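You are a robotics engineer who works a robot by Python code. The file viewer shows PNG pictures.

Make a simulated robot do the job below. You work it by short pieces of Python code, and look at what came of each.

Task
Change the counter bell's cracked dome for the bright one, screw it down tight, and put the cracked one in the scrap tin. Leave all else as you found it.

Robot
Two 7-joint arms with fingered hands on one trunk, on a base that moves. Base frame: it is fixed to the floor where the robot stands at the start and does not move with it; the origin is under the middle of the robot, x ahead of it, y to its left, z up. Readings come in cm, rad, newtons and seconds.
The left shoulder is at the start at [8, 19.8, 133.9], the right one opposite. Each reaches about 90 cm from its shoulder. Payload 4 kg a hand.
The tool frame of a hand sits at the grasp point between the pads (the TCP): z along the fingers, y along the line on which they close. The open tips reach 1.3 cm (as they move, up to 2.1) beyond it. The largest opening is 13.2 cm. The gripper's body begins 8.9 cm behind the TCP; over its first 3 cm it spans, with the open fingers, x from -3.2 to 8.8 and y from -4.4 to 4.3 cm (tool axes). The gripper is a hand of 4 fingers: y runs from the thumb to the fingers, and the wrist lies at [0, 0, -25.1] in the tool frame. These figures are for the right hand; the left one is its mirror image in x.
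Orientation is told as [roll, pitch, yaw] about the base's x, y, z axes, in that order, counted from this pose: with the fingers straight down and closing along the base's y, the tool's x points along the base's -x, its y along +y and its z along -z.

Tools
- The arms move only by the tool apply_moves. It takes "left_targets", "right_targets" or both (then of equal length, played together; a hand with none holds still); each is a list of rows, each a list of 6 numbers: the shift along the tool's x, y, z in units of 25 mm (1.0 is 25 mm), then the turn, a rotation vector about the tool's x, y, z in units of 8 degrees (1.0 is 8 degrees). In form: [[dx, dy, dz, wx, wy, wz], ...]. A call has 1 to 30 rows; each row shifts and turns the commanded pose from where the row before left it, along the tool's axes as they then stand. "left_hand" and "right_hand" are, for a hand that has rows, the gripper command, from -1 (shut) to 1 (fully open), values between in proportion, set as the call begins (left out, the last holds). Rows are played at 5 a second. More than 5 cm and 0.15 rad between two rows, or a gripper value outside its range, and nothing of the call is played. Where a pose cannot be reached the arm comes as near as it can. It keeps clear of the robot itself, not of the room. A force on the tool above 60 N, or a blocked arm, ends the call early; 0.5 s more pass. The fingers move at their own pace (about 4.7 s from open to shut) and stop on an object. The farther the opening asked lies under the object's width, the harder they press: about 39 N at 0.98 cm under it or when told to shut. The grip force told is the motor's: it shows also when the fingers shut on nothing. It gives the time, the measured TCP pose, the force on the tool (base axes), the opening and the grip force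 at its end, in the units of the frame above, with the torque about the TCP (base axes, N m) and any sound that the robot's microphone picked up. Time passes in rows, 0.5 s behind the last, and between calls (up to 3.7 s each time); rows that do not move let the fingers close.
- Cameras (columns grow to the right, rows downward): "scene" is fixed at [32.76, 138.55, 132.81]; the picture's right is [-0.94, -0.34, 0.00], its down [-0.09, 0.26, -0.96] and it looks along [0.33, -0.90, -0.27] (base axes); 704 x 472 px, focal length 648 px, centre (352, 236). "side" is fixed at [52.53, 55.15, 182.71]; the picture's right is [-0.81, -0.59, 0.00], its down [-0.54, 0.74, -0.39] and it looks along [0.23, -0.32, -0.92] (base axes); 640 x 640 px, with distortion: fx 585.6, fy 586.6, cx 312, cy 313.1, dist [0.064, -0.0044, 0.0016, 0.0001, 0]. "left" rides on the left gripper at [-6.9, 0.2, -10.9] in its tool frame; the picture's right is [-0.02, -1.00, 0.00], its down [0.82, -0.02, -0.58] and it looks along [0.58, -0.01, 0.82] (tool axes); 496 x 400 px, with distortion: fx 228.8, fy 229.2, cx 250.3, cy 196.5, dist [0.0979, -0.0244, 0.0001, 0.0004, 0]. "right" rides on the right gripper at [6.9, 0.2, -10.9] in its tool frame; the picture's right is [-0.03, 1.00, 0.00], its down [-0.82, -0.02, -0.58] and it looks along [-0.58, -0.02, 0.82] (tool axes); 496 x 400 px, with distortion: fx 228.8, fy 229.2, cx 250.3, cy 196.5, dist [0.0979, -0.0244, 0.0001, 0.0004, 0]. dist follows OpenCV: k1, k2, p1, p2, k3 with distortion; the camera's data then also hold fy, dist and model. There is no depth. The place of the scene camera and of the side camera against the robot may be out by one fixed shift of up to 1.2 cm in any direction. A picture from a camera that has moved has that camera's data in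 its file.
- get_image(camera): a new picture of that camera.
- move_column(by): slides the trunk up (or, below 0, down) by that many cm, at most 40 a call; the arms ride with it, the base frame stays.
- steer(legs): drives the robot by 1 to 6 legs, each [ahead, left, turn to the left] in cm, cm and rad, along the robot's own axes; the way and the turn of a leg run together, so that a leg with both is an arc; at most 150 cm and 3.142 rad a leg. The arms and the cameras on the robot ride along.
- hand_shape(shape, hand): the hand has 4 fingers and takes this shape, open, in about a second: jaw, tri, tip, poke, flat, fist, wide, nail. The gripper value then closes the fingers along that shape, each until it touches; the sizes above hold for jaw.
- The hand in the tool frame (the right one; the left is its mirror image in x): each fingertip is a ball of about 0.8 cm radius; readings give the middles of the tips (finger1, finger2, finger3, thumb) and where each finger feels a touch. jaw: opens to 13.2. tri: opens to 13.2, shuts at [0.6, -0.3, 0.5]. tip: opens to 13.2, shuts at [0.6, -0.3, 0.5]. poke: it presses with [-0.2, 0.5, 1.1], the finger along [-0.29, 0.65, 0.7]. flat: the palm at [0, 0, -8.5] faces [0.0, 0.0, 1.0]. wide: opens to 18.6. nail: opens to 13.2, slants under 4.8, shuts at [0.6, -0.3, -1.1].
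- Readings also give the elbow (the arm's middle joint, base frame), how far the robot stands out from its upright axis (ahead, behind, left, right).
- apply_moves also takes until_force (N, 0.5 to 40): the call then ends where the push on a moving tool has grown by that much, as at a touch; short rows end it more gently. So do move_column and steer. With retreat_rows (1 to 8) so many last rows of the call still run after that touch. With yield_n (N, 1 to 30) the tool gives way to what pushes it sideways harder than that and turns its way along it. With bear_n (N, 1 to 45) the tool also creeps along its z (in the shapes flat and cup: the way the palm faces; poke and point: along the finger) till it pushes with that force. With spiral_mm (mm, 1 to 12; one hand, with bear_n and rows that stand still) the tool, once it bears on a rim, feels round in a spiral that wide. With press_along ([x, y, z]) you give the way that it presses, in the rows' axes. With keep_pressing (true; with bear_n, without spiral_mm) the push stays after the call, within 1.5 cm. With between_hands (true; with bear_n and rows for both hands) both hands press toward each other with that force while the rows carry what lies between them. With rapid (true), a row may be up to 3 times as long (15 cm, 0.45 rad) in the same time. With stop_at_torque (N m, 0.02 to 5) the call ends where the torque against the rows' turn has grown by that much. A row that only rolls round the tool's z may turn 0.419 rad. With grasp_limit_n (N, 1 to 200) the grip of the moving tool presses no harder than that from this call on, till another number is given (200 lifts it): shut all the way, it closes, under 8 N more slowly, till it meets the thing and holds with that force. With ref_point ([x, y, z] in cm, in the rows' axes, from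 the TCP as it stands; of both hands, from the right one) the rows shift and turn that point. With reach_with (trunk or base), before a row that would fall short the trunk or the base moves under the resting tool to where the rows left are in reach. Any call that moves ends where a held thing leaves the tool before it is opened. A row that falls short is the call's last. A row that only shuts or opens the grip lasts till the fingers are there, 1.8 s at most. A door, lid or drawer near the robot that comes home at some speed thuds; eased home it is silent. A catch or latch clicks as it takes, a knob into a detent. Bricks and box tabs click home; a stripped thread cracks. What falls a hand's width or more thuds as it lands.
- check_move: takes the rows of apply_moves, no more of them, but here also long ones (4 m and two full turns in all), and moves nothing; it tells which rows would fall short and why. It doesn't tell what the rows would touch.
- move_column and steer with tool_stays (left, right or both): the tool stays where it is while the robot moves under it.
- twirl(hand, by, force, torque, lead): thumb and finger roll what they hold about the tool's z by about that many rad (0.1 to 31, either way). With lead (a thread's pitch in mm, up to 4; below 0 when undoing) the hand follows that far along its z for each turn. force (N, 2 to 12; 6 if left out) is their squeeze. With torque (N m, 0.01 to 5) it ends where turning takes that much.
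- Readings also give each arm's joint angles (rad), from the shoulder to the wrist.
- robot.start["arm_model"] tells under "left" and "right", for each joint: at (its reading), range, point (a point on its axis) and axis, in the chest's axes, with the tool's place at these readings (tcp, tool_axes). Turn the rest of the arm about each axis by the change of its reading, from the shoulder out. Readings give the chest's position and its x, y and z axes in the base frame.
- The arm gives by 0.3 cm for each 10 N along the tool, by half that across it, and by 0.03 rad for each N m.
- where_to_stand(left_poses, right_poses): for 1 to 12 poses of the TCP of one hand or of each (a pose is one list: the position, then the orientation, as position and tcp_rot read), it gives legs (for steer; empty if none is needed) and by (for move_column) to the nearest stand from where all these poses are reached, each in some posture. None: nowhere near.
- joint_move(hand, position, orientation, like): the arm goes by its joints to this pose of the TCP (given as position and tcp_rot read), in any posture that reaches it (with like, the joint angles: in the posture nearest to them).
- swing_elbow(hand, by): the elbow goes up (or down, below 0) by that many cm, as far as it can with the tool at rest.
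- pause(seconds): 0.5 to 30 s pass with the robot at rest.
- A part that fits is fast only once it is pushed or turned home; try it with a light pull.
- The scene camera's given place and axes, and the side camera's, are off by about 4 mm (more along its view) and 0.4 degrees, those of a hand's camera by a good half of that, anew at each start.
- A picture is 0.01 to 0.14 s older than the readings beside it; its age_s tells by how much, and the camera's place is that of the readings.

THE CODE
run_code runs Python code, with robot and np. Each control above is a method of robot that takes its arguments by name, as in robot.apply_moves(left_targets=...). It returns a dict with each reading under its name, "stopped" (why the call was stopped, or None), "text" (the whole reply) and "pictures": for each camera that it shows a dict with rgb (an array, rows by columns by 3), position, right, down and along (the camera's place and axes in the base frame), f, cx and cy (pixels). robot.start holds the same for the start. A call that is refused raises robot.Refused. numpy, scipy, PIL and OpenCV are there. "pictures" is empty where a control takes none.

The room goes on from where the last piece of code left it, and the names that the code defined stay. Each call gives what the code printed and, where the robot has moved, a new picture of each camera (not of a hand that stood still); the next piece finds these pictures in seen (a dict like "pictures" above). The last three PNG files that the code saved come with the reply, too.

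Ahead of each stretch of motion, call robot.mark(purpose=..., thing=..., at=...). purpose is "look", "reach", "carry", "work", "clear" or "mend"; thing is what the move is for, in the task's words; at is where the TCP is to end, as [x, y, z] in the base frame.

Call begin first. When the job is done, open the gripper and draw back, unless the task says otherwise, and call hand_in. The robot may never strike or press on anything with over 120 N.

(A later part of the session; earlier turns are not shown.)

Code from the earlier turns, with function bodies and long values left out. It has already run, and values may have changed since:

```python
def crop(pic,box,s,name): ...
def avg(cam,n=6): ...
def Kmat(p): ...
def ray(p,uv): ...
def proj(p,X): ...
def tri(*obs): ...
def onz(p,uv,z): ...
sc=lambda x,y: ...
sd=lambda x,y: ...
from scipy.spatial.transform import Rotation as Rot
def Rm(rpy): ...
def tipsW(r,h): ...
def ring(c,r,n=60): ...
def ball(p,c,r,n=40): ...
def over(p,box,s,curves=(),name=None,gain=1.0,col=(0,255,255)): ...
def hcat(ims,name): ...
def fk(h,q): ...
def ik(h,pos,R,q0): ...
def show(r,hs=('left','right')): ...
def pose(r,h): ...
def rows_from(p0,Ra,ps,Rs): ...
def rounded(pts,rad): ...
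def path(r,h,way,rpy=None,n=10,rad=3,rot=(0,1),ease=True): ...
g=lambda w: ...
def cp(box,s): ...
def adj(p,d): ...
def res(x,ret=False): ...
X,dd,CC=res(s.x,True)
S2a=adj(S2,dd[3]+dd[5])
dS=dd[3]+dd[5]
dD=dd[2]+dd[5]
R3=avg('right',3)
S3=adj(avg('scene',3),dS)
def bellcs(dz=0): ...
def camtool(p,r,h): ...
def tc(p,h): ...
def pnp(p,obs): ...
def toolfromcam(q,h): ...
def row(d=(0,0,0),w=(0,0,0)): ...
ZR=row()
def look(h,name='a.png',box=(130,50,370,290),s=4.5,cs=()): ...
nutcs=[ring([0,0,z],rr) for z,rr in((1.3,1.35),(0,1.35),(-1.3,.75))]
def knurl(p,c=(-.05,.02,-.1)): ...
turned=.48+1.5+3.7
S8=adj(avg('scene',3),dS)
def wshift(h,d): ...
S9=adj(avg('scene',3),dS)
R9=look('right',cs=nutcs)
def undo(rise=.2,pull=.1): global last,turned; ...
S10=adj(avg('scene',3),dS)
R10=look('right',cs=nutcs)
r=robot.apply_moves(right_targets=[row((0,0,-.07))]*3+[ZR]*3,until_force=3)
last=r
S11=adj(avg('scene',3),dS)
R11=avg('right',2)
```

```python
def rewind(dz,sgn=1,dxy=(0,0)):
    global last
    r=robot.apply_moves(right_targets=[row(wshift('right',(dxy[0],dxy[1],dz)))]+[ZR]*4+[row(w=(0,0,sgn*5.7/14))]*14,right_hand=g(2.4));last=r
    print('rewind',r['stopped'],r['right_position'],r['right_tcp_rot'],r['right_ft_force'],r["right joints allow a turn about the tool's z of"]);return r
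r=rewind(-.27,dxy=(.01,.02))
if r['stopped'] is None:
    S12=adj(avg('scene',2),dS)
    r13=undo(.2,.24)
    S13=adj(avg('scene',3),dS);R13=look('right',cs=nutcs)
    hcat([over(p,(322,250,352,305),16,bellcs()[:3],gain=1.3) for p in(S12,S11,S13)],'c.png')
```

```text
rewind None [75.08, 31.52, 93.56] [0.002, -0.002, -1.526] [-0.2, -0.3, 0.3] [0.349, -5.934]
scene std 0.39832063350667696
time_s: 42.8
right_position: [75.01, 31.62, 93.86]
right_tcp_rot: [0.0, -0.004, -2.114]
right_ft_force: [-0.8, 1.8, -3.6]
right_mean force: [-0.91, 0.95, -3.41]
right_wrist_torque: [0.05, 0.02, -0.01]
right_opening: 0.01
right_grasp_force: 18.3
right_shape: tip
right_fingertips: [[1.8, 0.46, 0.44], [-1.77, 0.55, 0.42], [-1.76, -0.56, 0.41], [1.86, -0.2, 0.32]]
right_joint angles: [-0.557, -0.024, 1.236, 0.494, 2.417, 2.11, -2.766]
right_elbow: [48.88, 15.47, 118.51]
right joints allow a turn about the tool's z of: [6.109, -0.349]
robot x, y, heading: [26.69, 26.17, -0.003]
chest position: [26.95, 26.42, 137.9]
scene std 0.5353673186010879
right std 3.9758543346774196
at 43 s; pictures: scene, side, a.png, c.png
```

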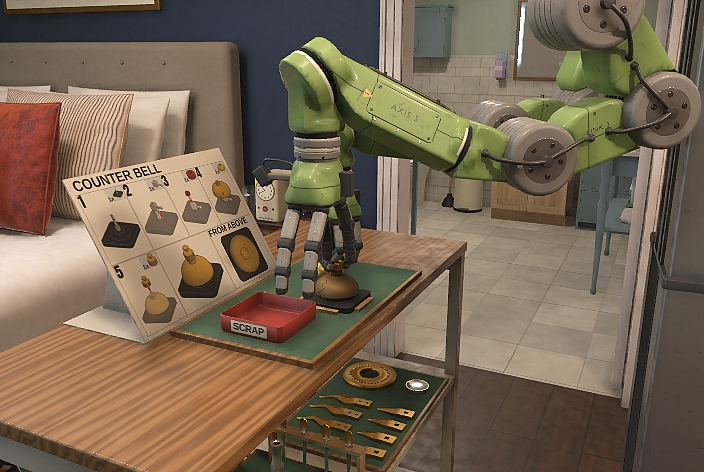

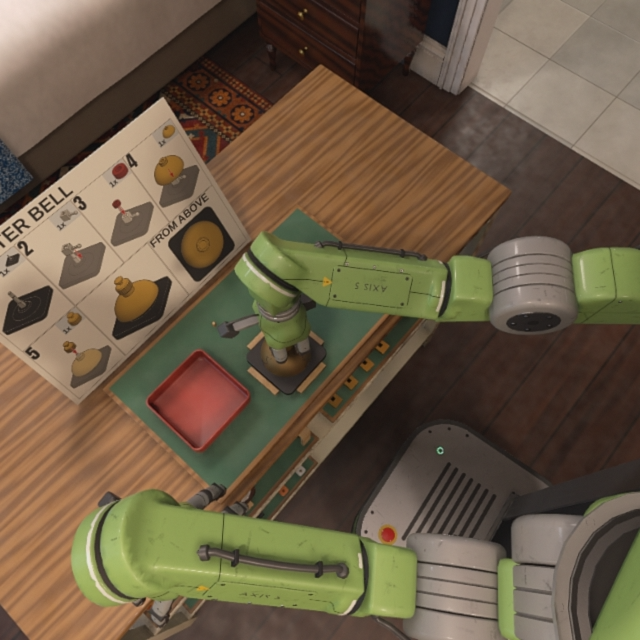

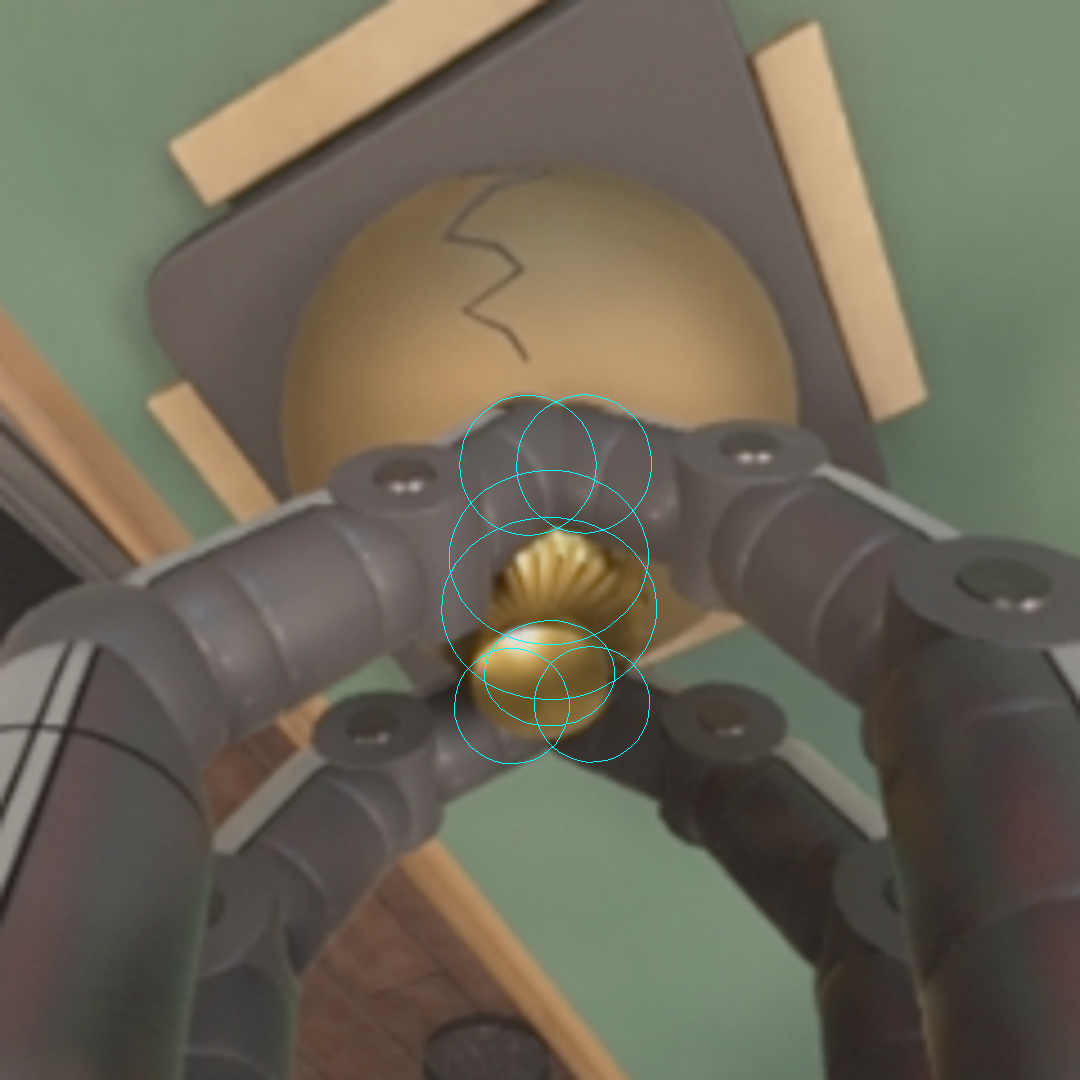

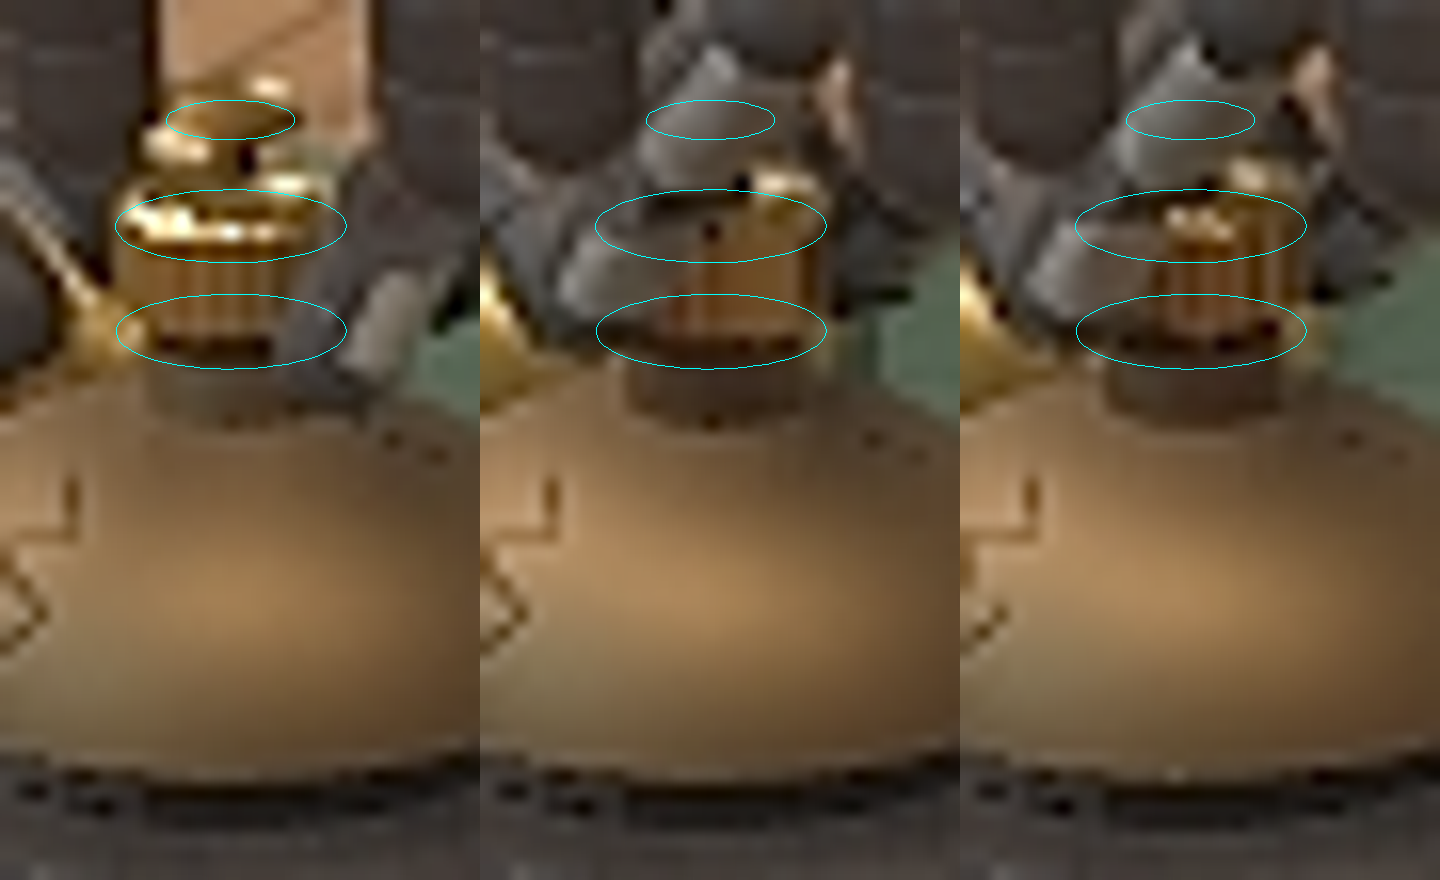

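```python
r=rewind(-.30,dxy=(-.01,.01))
if r['stopped'] is None:
    S14=adj(avg('scene',2),dS)
    r15=undo(.2,.24)
    S15=adj(avg('scene',3),dS);R15=look('right',cs=nutcs)
    hcat([over(p,(322,250,352,305),16,bellcs()[:3],gain=1.3) for p in(S14,S13,S15)],'c.png')
```

```text
rewind None [75.03, 31.67, 93.41] [-0.003, 0.0, -1.534] [-0.5, 0.3, -0.8] [0.349, -5.934]
scene std 0.39821179218027736
time_s: 52.8
right_position: [74.95, 31.65, 93.8]
right_tcp_rot: [0.001, 0.0, -2.114]
right_ft_force: [-1.3, 0.7, -3.5]
right_mean force: [-1.12, 0.54, -2.74]
right_wrist_torque: [0.01, 0.0, -0.01]
right_opening: 0.01
right_grasp_force: 17.7
right_shape: tip
right_fingertips: [[1.79, 0.81, 0.62], [-1.81, 0.6, 0.51], [-1.78, -0.5, 0.51], [1.94, 0.01, 0.32]]
right_joint angles: [-0.559, -0.023, 1.176, 0.579, 2.395, 2.15, -2.791]
right_elbow: [48.7, 15.27, 117.72]
right joints allow a turn about the tool's z of: [6.109, -0.349]
robot x, y, heading: [26.69, 26.17, -0.003]
chest position: [26.93, 26.42, 137.95]
scene std 0.5349479631777234
right std 1.7790809811827957
at 53 s; pictures: scene, side, a.png, c.png
```

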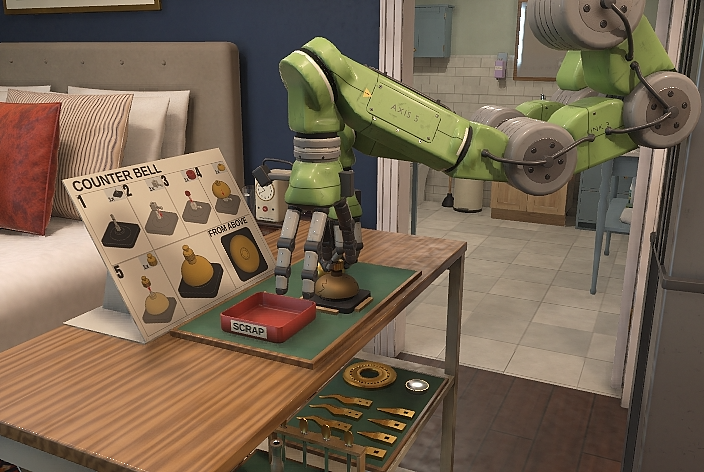

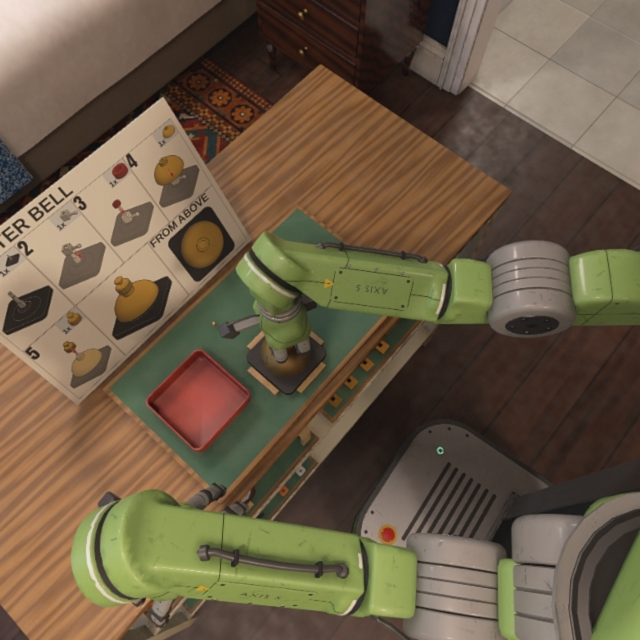

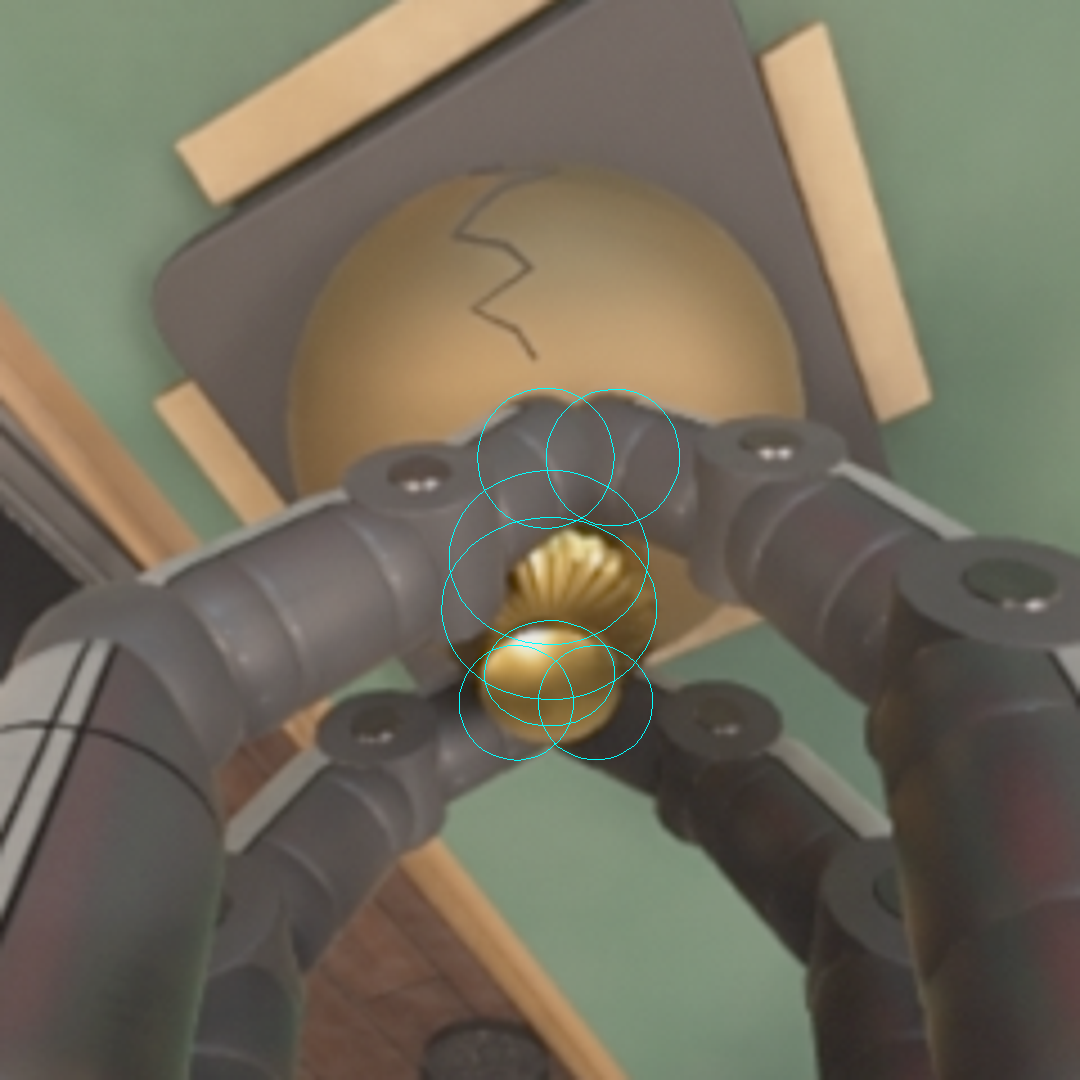

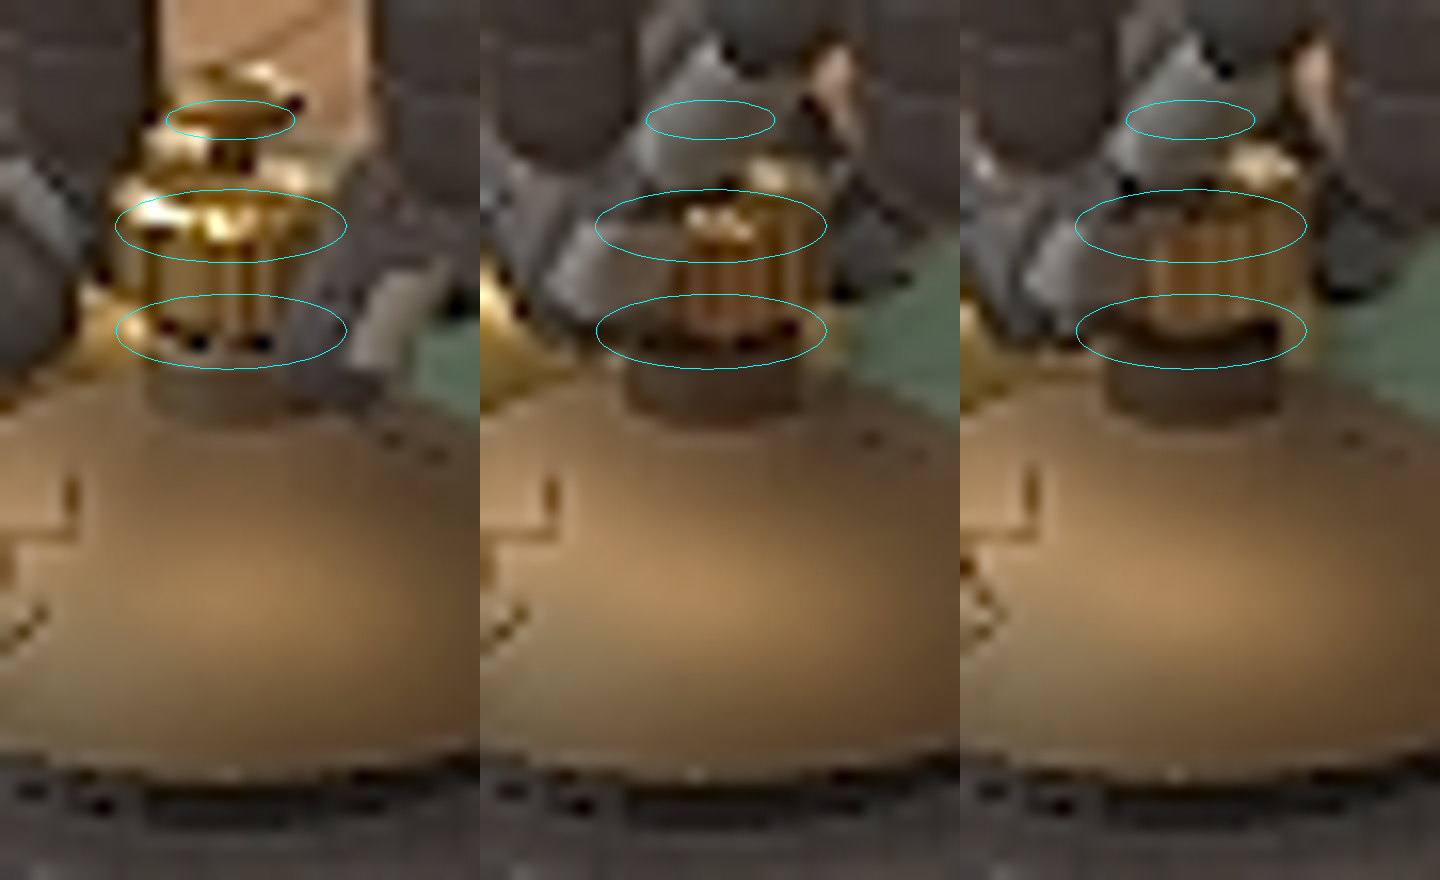

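```python
r=rewind(-.18,dxy=(-.015,.01))
if r['stopped'] is None:
    S16=adj(avg('scene',2),dS)
    r17=undo(.2,.24)
    S17=adj(avg('scene',3),dS);R17=look('right',cs=nutcs)
    hcat([over(p,(322,250,352,305),16,bellcs()[:3],gain=1.3) for p in(S16,S15,S17)],'c.png')
```

```text
rewind None [74.99, 31.62, 93.79] [-0.002, -0.001, -1.529] [-0.8, 0.0, 0.4] [0.349, -5.934]
scene std 0.39850069818952233
time_s: 63.3
right_position: [74.94, 31.6, 94.04]
right_tcp_rot: [-0.001, 0.0, -2.113]
right_ft_force: [0.6, 0.9, -0.2]
right_mean force: [0.22, 0.21, -0.17]
right_wrist_torque: [0.0, -0.02, -0.01]
right_opening: 0.0
right_grasp_force: 12.4
right_shape: tip
right_fingertips: [[1.73, 0.52, 0.52], [-1.77, 0.44, 0.43], [-1.87, -0.47, 0.37], [1.9, -0.54, 0.36]]
right_joint angles: [-0.559, -0.026, 1.194, 0.572, 2.389, 2.159, -2.793]
right_elbow: [48.45, 15.22, 117.83]
right joints allow a turn about the tool's z of: [6.109, -0.349]
robot x, y, heading: [26.7, 26.17, -0.003]
chest position: [26.93, 26.38, 137.87]
scene std 0.5364230372401538
right std 2.2041683467741935
at 63 s; pictures: scene, right, side, a.png, c.png
```

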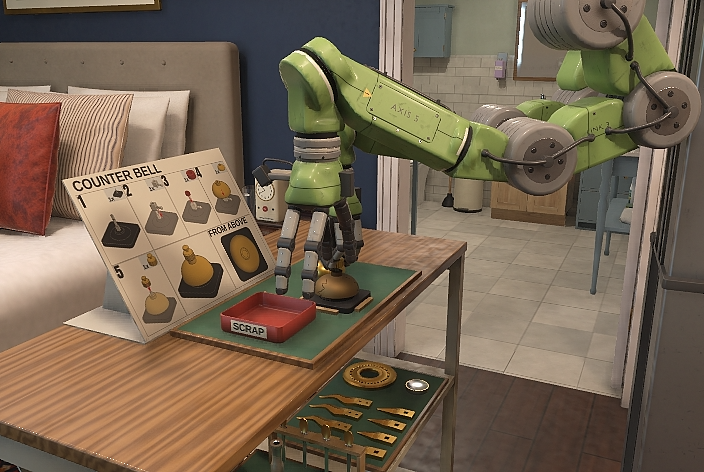

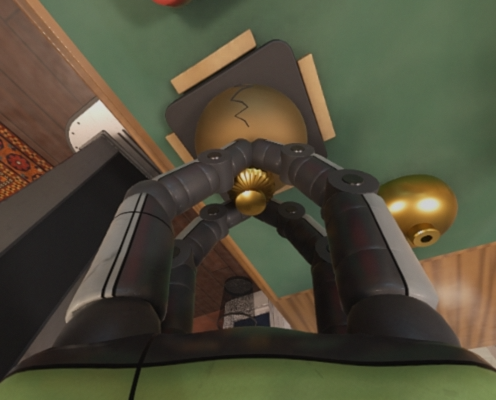

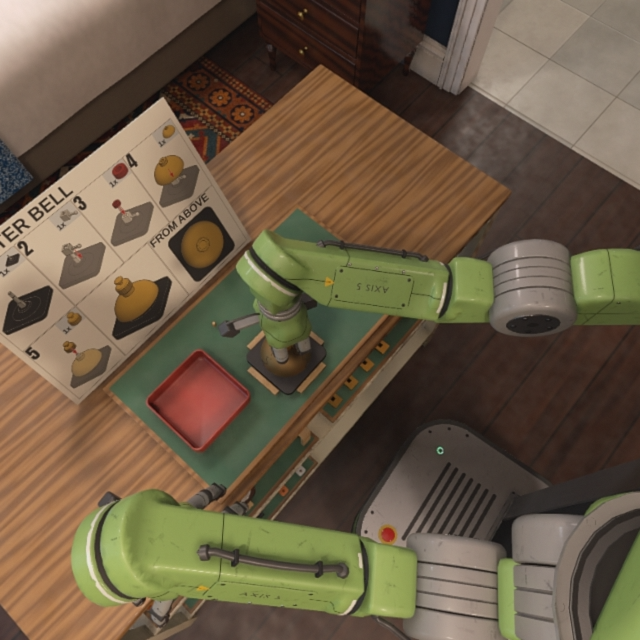

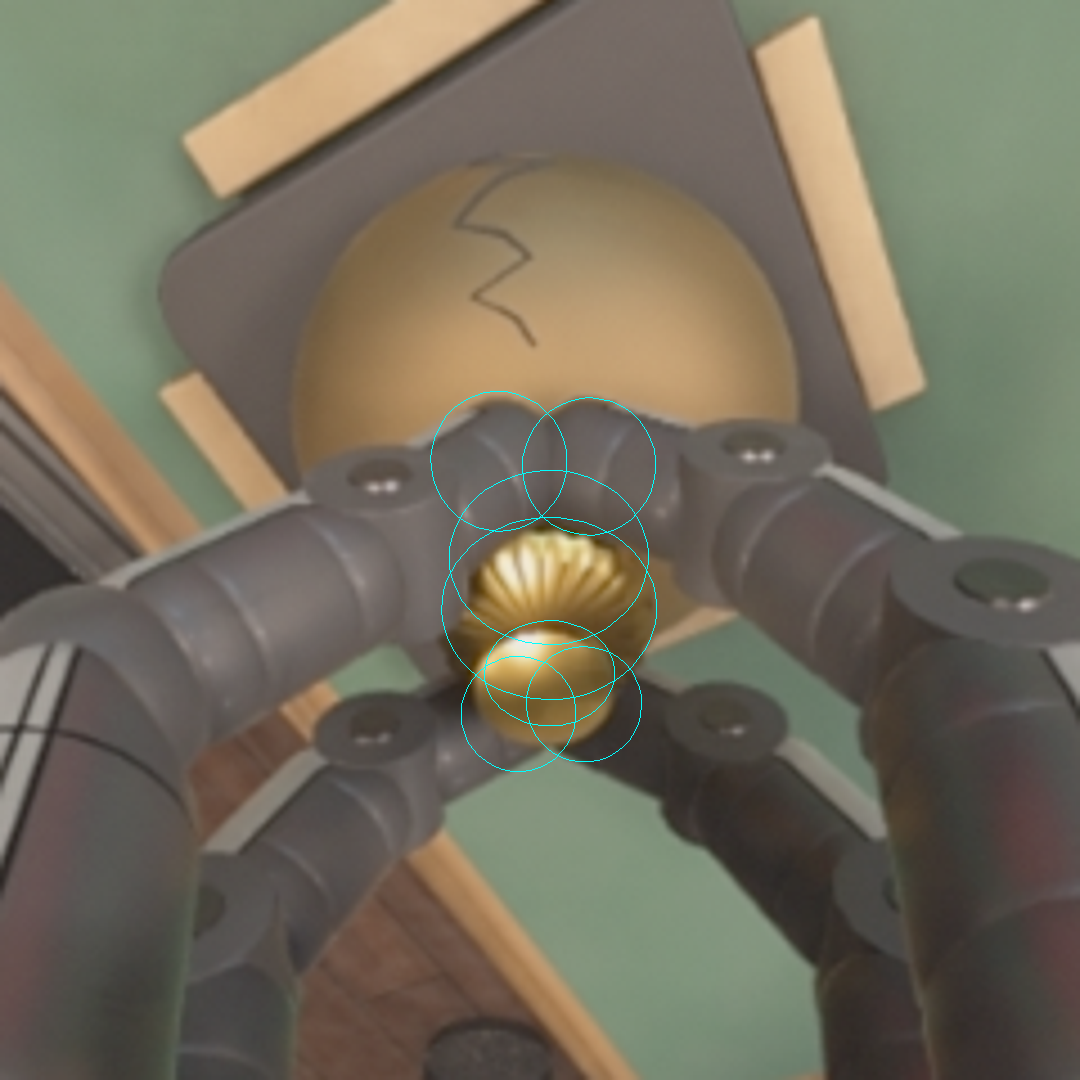

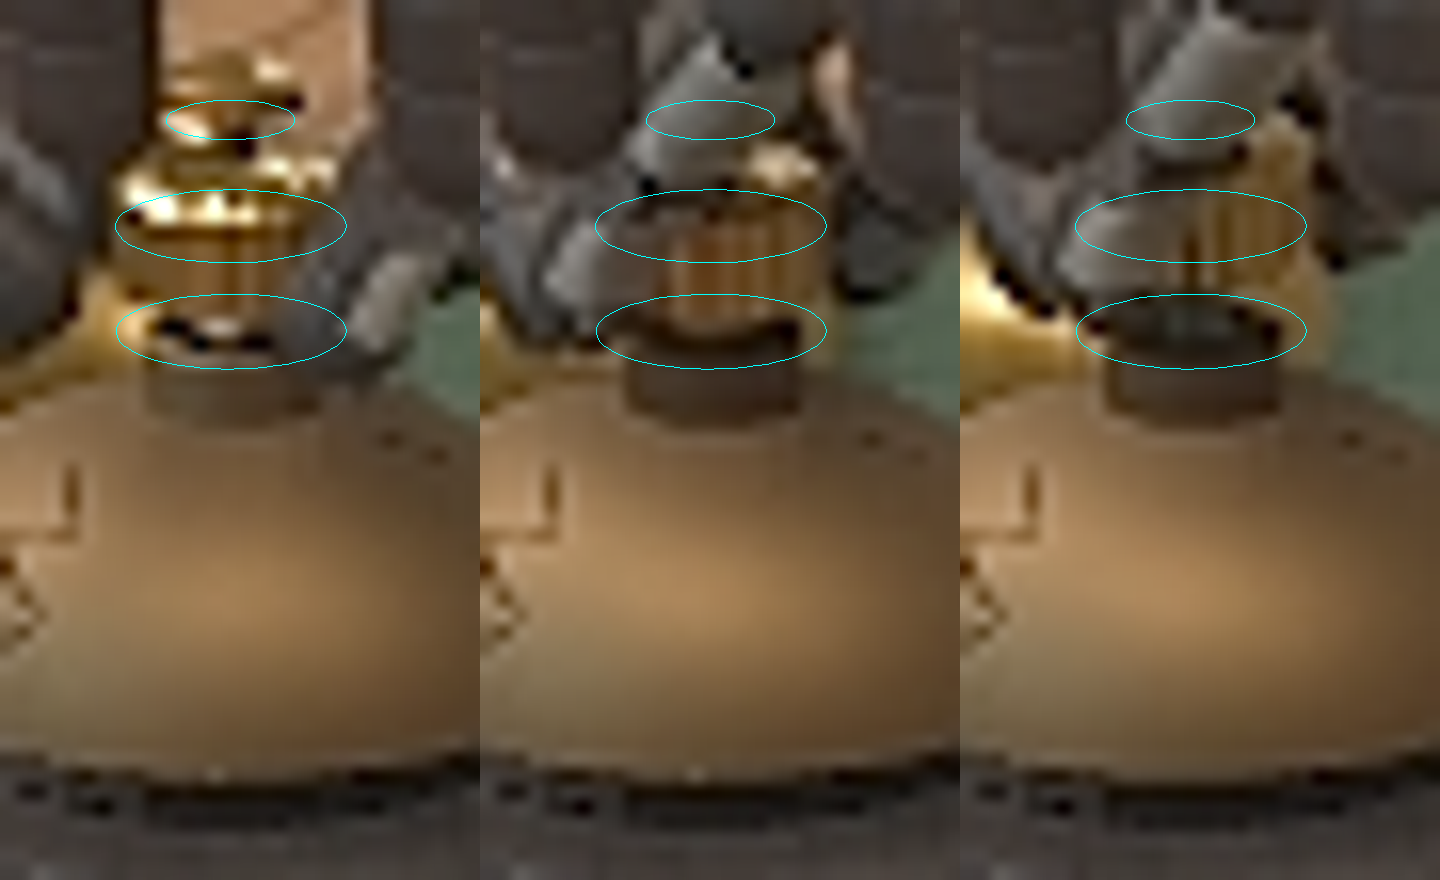

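```python
rFree=r17
robot.mark(purpose='carry',thing="the counter bell's cap nut",at=[75.0,31.6,96.6])
r=robot.apply_moves(right_targets=[row((0,0,-d)) for d in(.3,.4,.5,.5,.5,.4)],until_force=4);last=r;show(r,['right']);r18=r
S18=adj(avg('scene',3),dS);R18=look('right',cs=nutcs)
hcat([over(p,(312,235,362,305),13,bellcs()[2:3],gain=1.3) for p in(S17,S18)],'c.png')
def rsq(c,half,rad,yaw,z):
    pts=[]
    for k,(sx,sy) in enumerate([(1,1),(-1,1),(-1,-1),(1,-1)]):
        for a in np.linspace(k*np.pi/2,(k+1)*np.pi/2,8): pts.append([sx*(half-rad)+rad*np.cos(a),sy*(half-rad)+rad*np.sin(a),0])
    pts.append(pts[0]);pts=np.array(pts)
    pts=np.vstack([np.linspace(a,b,6) for a,b in zip(pts,pts[1:])])
    return pts@Rot.from_euler('z',yaw).as_matrix().T+np.array([c[0],c[1],z])
TC=[81.65,46.3];tin=[rsq(TC,6.2,1.2,-.097,89.1),rsq(TC,6.0,1.0,-.097,86.0)]
hcat([over(CC['D'],(140,340,260,460),6,tin),over(CC['S'],(210,280,325,350),6,tin)],'b.png')
```

```text
time_s: 64.9
right_position: [74.75, 31.49, 96.82]
right_tcp_rot: [0.001, 0.001, -2.117]
right_ft_force: [0.8, 0.4, -0.2]
right_wrist_torque: [-0.04, -0.03, 0.02]
right_opening: 0.0
right_grasp_force: 12.6
right_shape: tip
right_fingertips: [[1.73, 0.52, 0.52], [-1.77, 0.44, 0.43], [-1.87, -0.47, 0.37], [1.9, -0.54, 0.36]]
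right_joint angles: [-0.559, -0.033, 1.265, 0.557, 2.342, 2.236, -2.838]
right_elbow: [48.74, 15.57, 118.94]
right joints allow a turn about the tool's z of: [6.283, -0.175]
robot x, y, heading: [26.69, 26.17, -0.003]
chest position: [26.9, 26.37, 137.87]
scene std 0.5360144791611445
right std 2.773108198924731
at 65 s; pictures: scene, right, side, a.png, c.png, b.png
```

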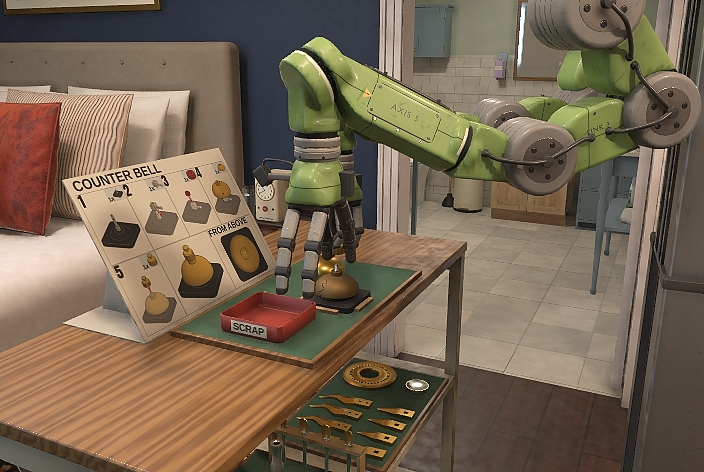

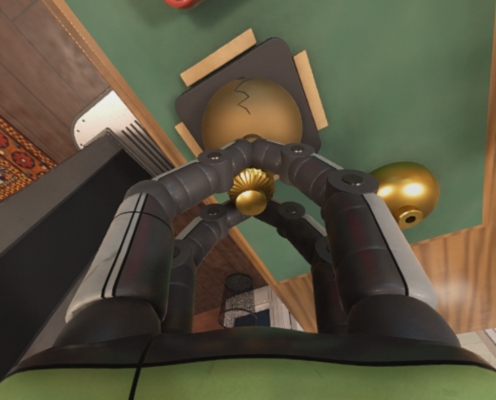

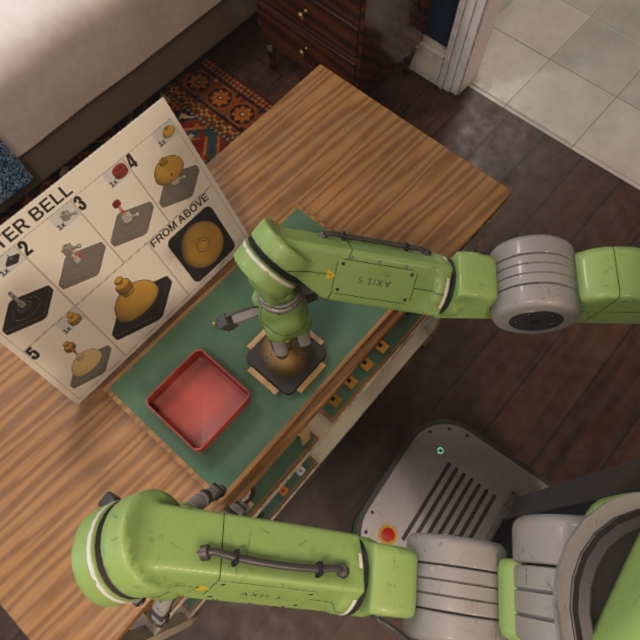

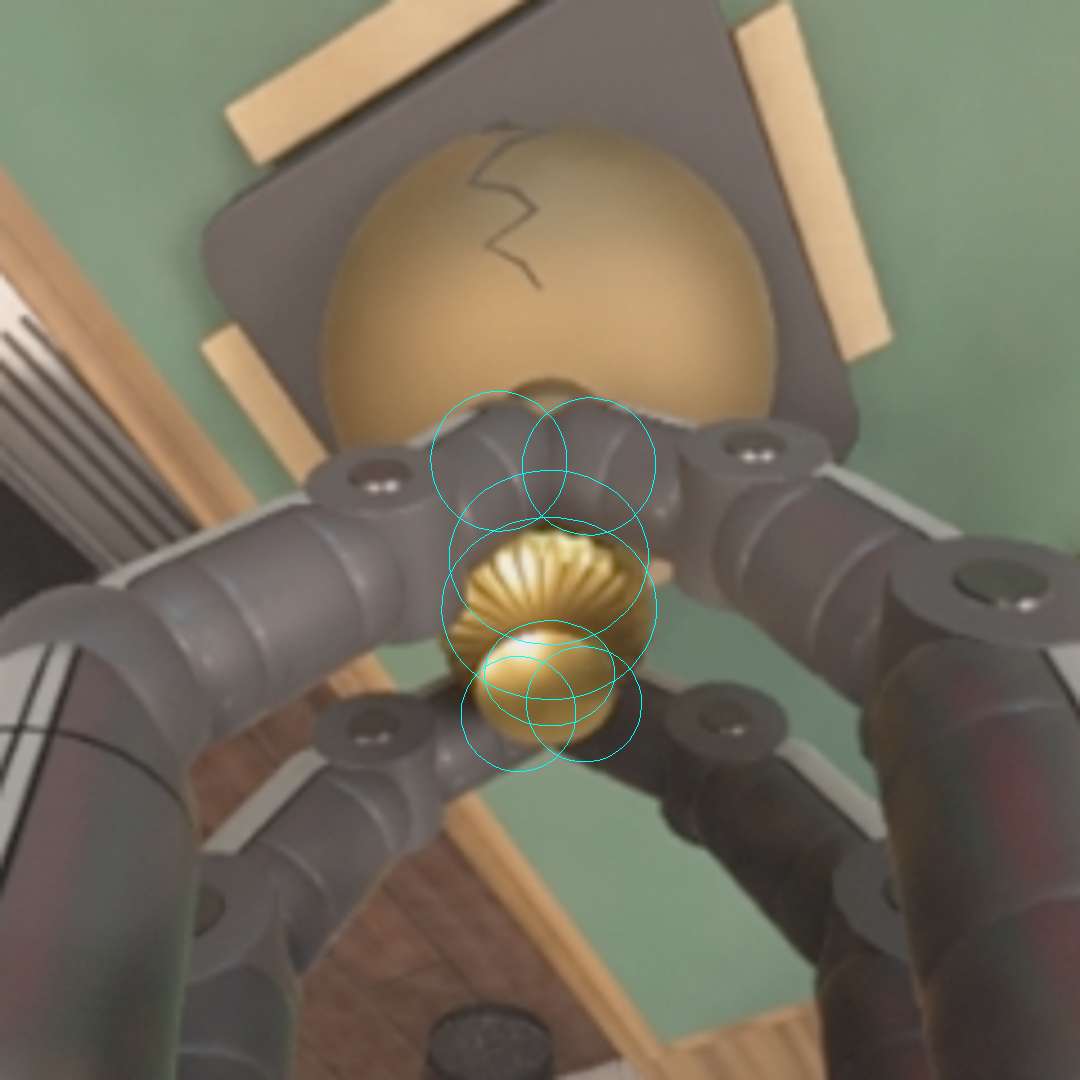

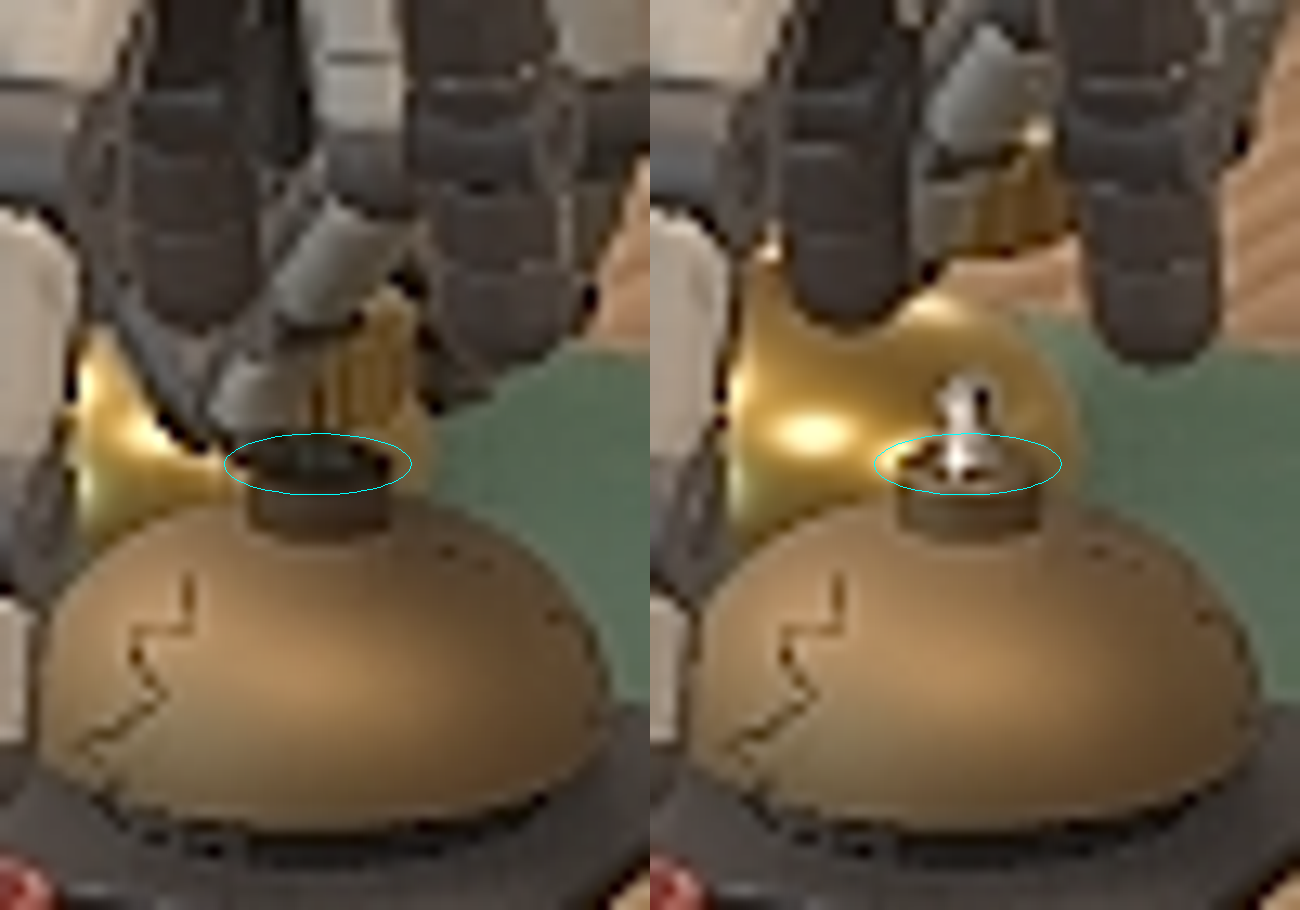

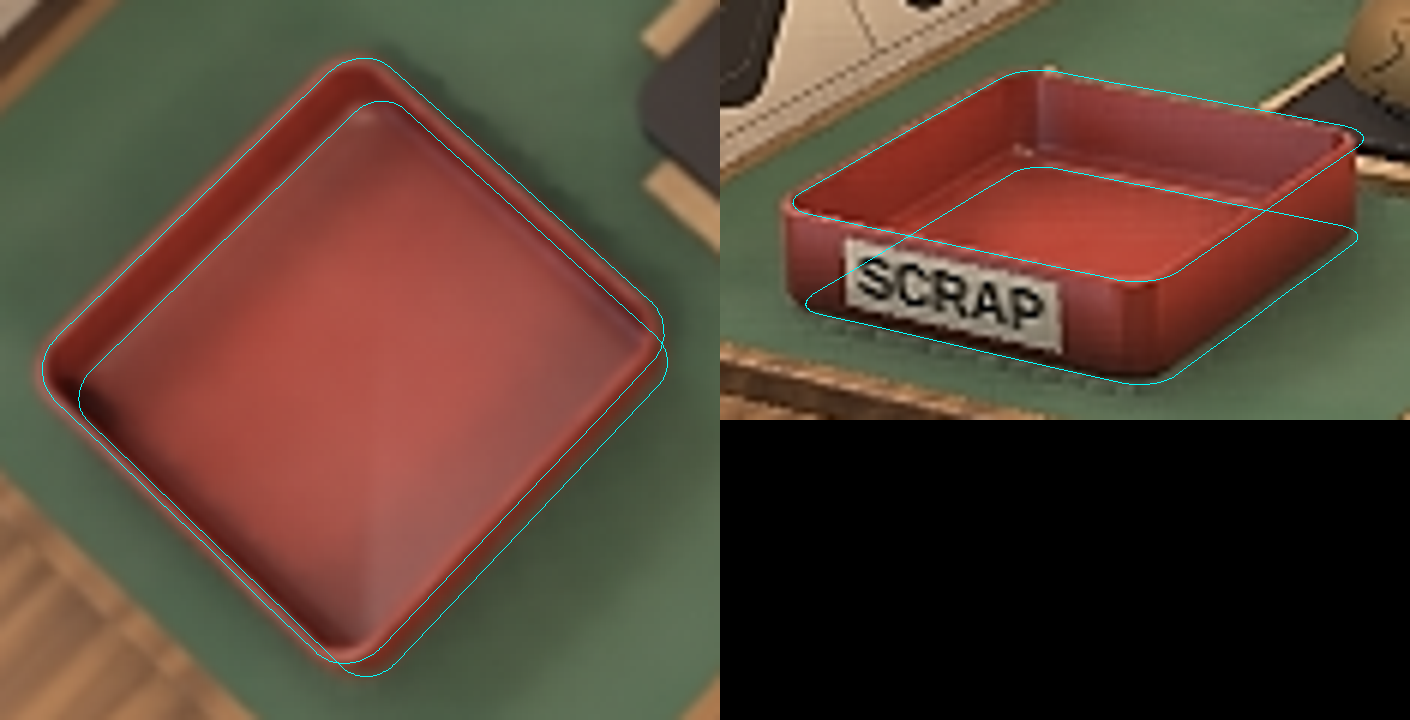

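```python
TC=[81.85,46.3]
tl=[75.25,31.75,95.5];tr=[79,-5,98]
rowsL=path(last,'left',[[75.25,31.75,101],tl],[0,0,-.5],n=17,rad=5)
rowsR=path(last,'right',[[78.5,18,99],tr],[0,0,-3.0],n=15,rad=8)+[ZR]*2
print(robot.check_move(left_targets=rowsL,right_targets=rowsR)['text'])
print(np.abs(np.array(rowsL)).max(0),np.abs(np.array(rowsR)).max(0))
robot.mark(purpose='reach',thing='the cracked dome',at=tl)
r=robot.apply_moves(left_targets=rowsL,right_targets=rowsR,left_hand=g(10.0));last=r;show(r);r19=r
L19=look('left',box=(60,0,440,300),s=3.3);S19=adj(avg('scene',3),dS);D19=adj(avg('side',3),dD)
over(S19,(280,215,395,320),9,[ball(S19,t,.8) for t in tipsW(last,'left')],'b.png',gain=1.3)
R19=look('right','c.png',cs=nutcs)
```

```text
every row is in reach
left fingertips at the last pose, as now bent (base frame): [[80.2, 37.4, 95.1], [77.1, 39.1, 95.1], [70.0, 26.1, 95.0], [73.1, 24.4, 95.0]]
right fingertips at the last pose, as now bent (base frame): [[81.3, -5.1, 97.4], [77.7, -5.6, 97.5], [77.6, -4.6, 97.5], [81.2, -4.1, 97.5]]
[0.66  1.028 0.676 0.001 0.001 0.287] [0.728 1.159 0.155 0.    0.001 0.577]
time_s: 69.5
left_position: [75.18, 31.76, 95.63]
left_tcp_rot: [0.002, 0.002, -0.5]
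left_ft_force: [0.0, 0.6, 1.0]
left_wrist_torque: [-0.03, -0.03, 0.0]
left_opening: 9.69
left_grasp_force: 0.0
left_shape: jaw
left_fingertips: [[-1.8, 5.83, 0.5], [1.79, 5.81, 0.52], [1.82, -5.76, 0.44], [-1.8, -5.86, 0.5]]
left_joint angles: [-0.34, -0.237, 1.253, 0.838, 0.873, -2.353, 2.288]
left_elbow: [46.2, 41.81, 115.91]
right_position: [79.3, -4.85, 97.91]
right_tcp_rot: [-0.004, 0.002, -2.993]
right_ft_force: [0.1, 0.2, -0.8]
right_wrist_torque: [0.0, 0.0, 0.01]
right_opening: 0.0
right_grasp_force: 12.8
right_shape: tip
right_fingertips: [[1.73, 0.52, 0.52], [-1.77, 0.44, 0.43], [-1.87, -0.47, 0.37], [1.9, -0.54, 0.36]]
right_joint angles: [0.251, -0.117, 1.419, 0.483, 2.347, 2.234, -2.77]
right_elbow: [49.48, 2.7, 120.11]
left joints allow a turn about the tool's z of: [5.585, -0.873]
right joints allow a turn about the tool's z of: [6.109, -0.349]
robot x, y, heading: [26.69, 26.17, -0.003]
chest position: [27.04, 26.24, 137.86]
left std 1.56262936827957
scene std 0.5362310101147125
side std 0.5378002924335552
right std 0.6271135752688172
at 69 s; pictures: scene, right, left, side, a.png, b.png, c.png
```

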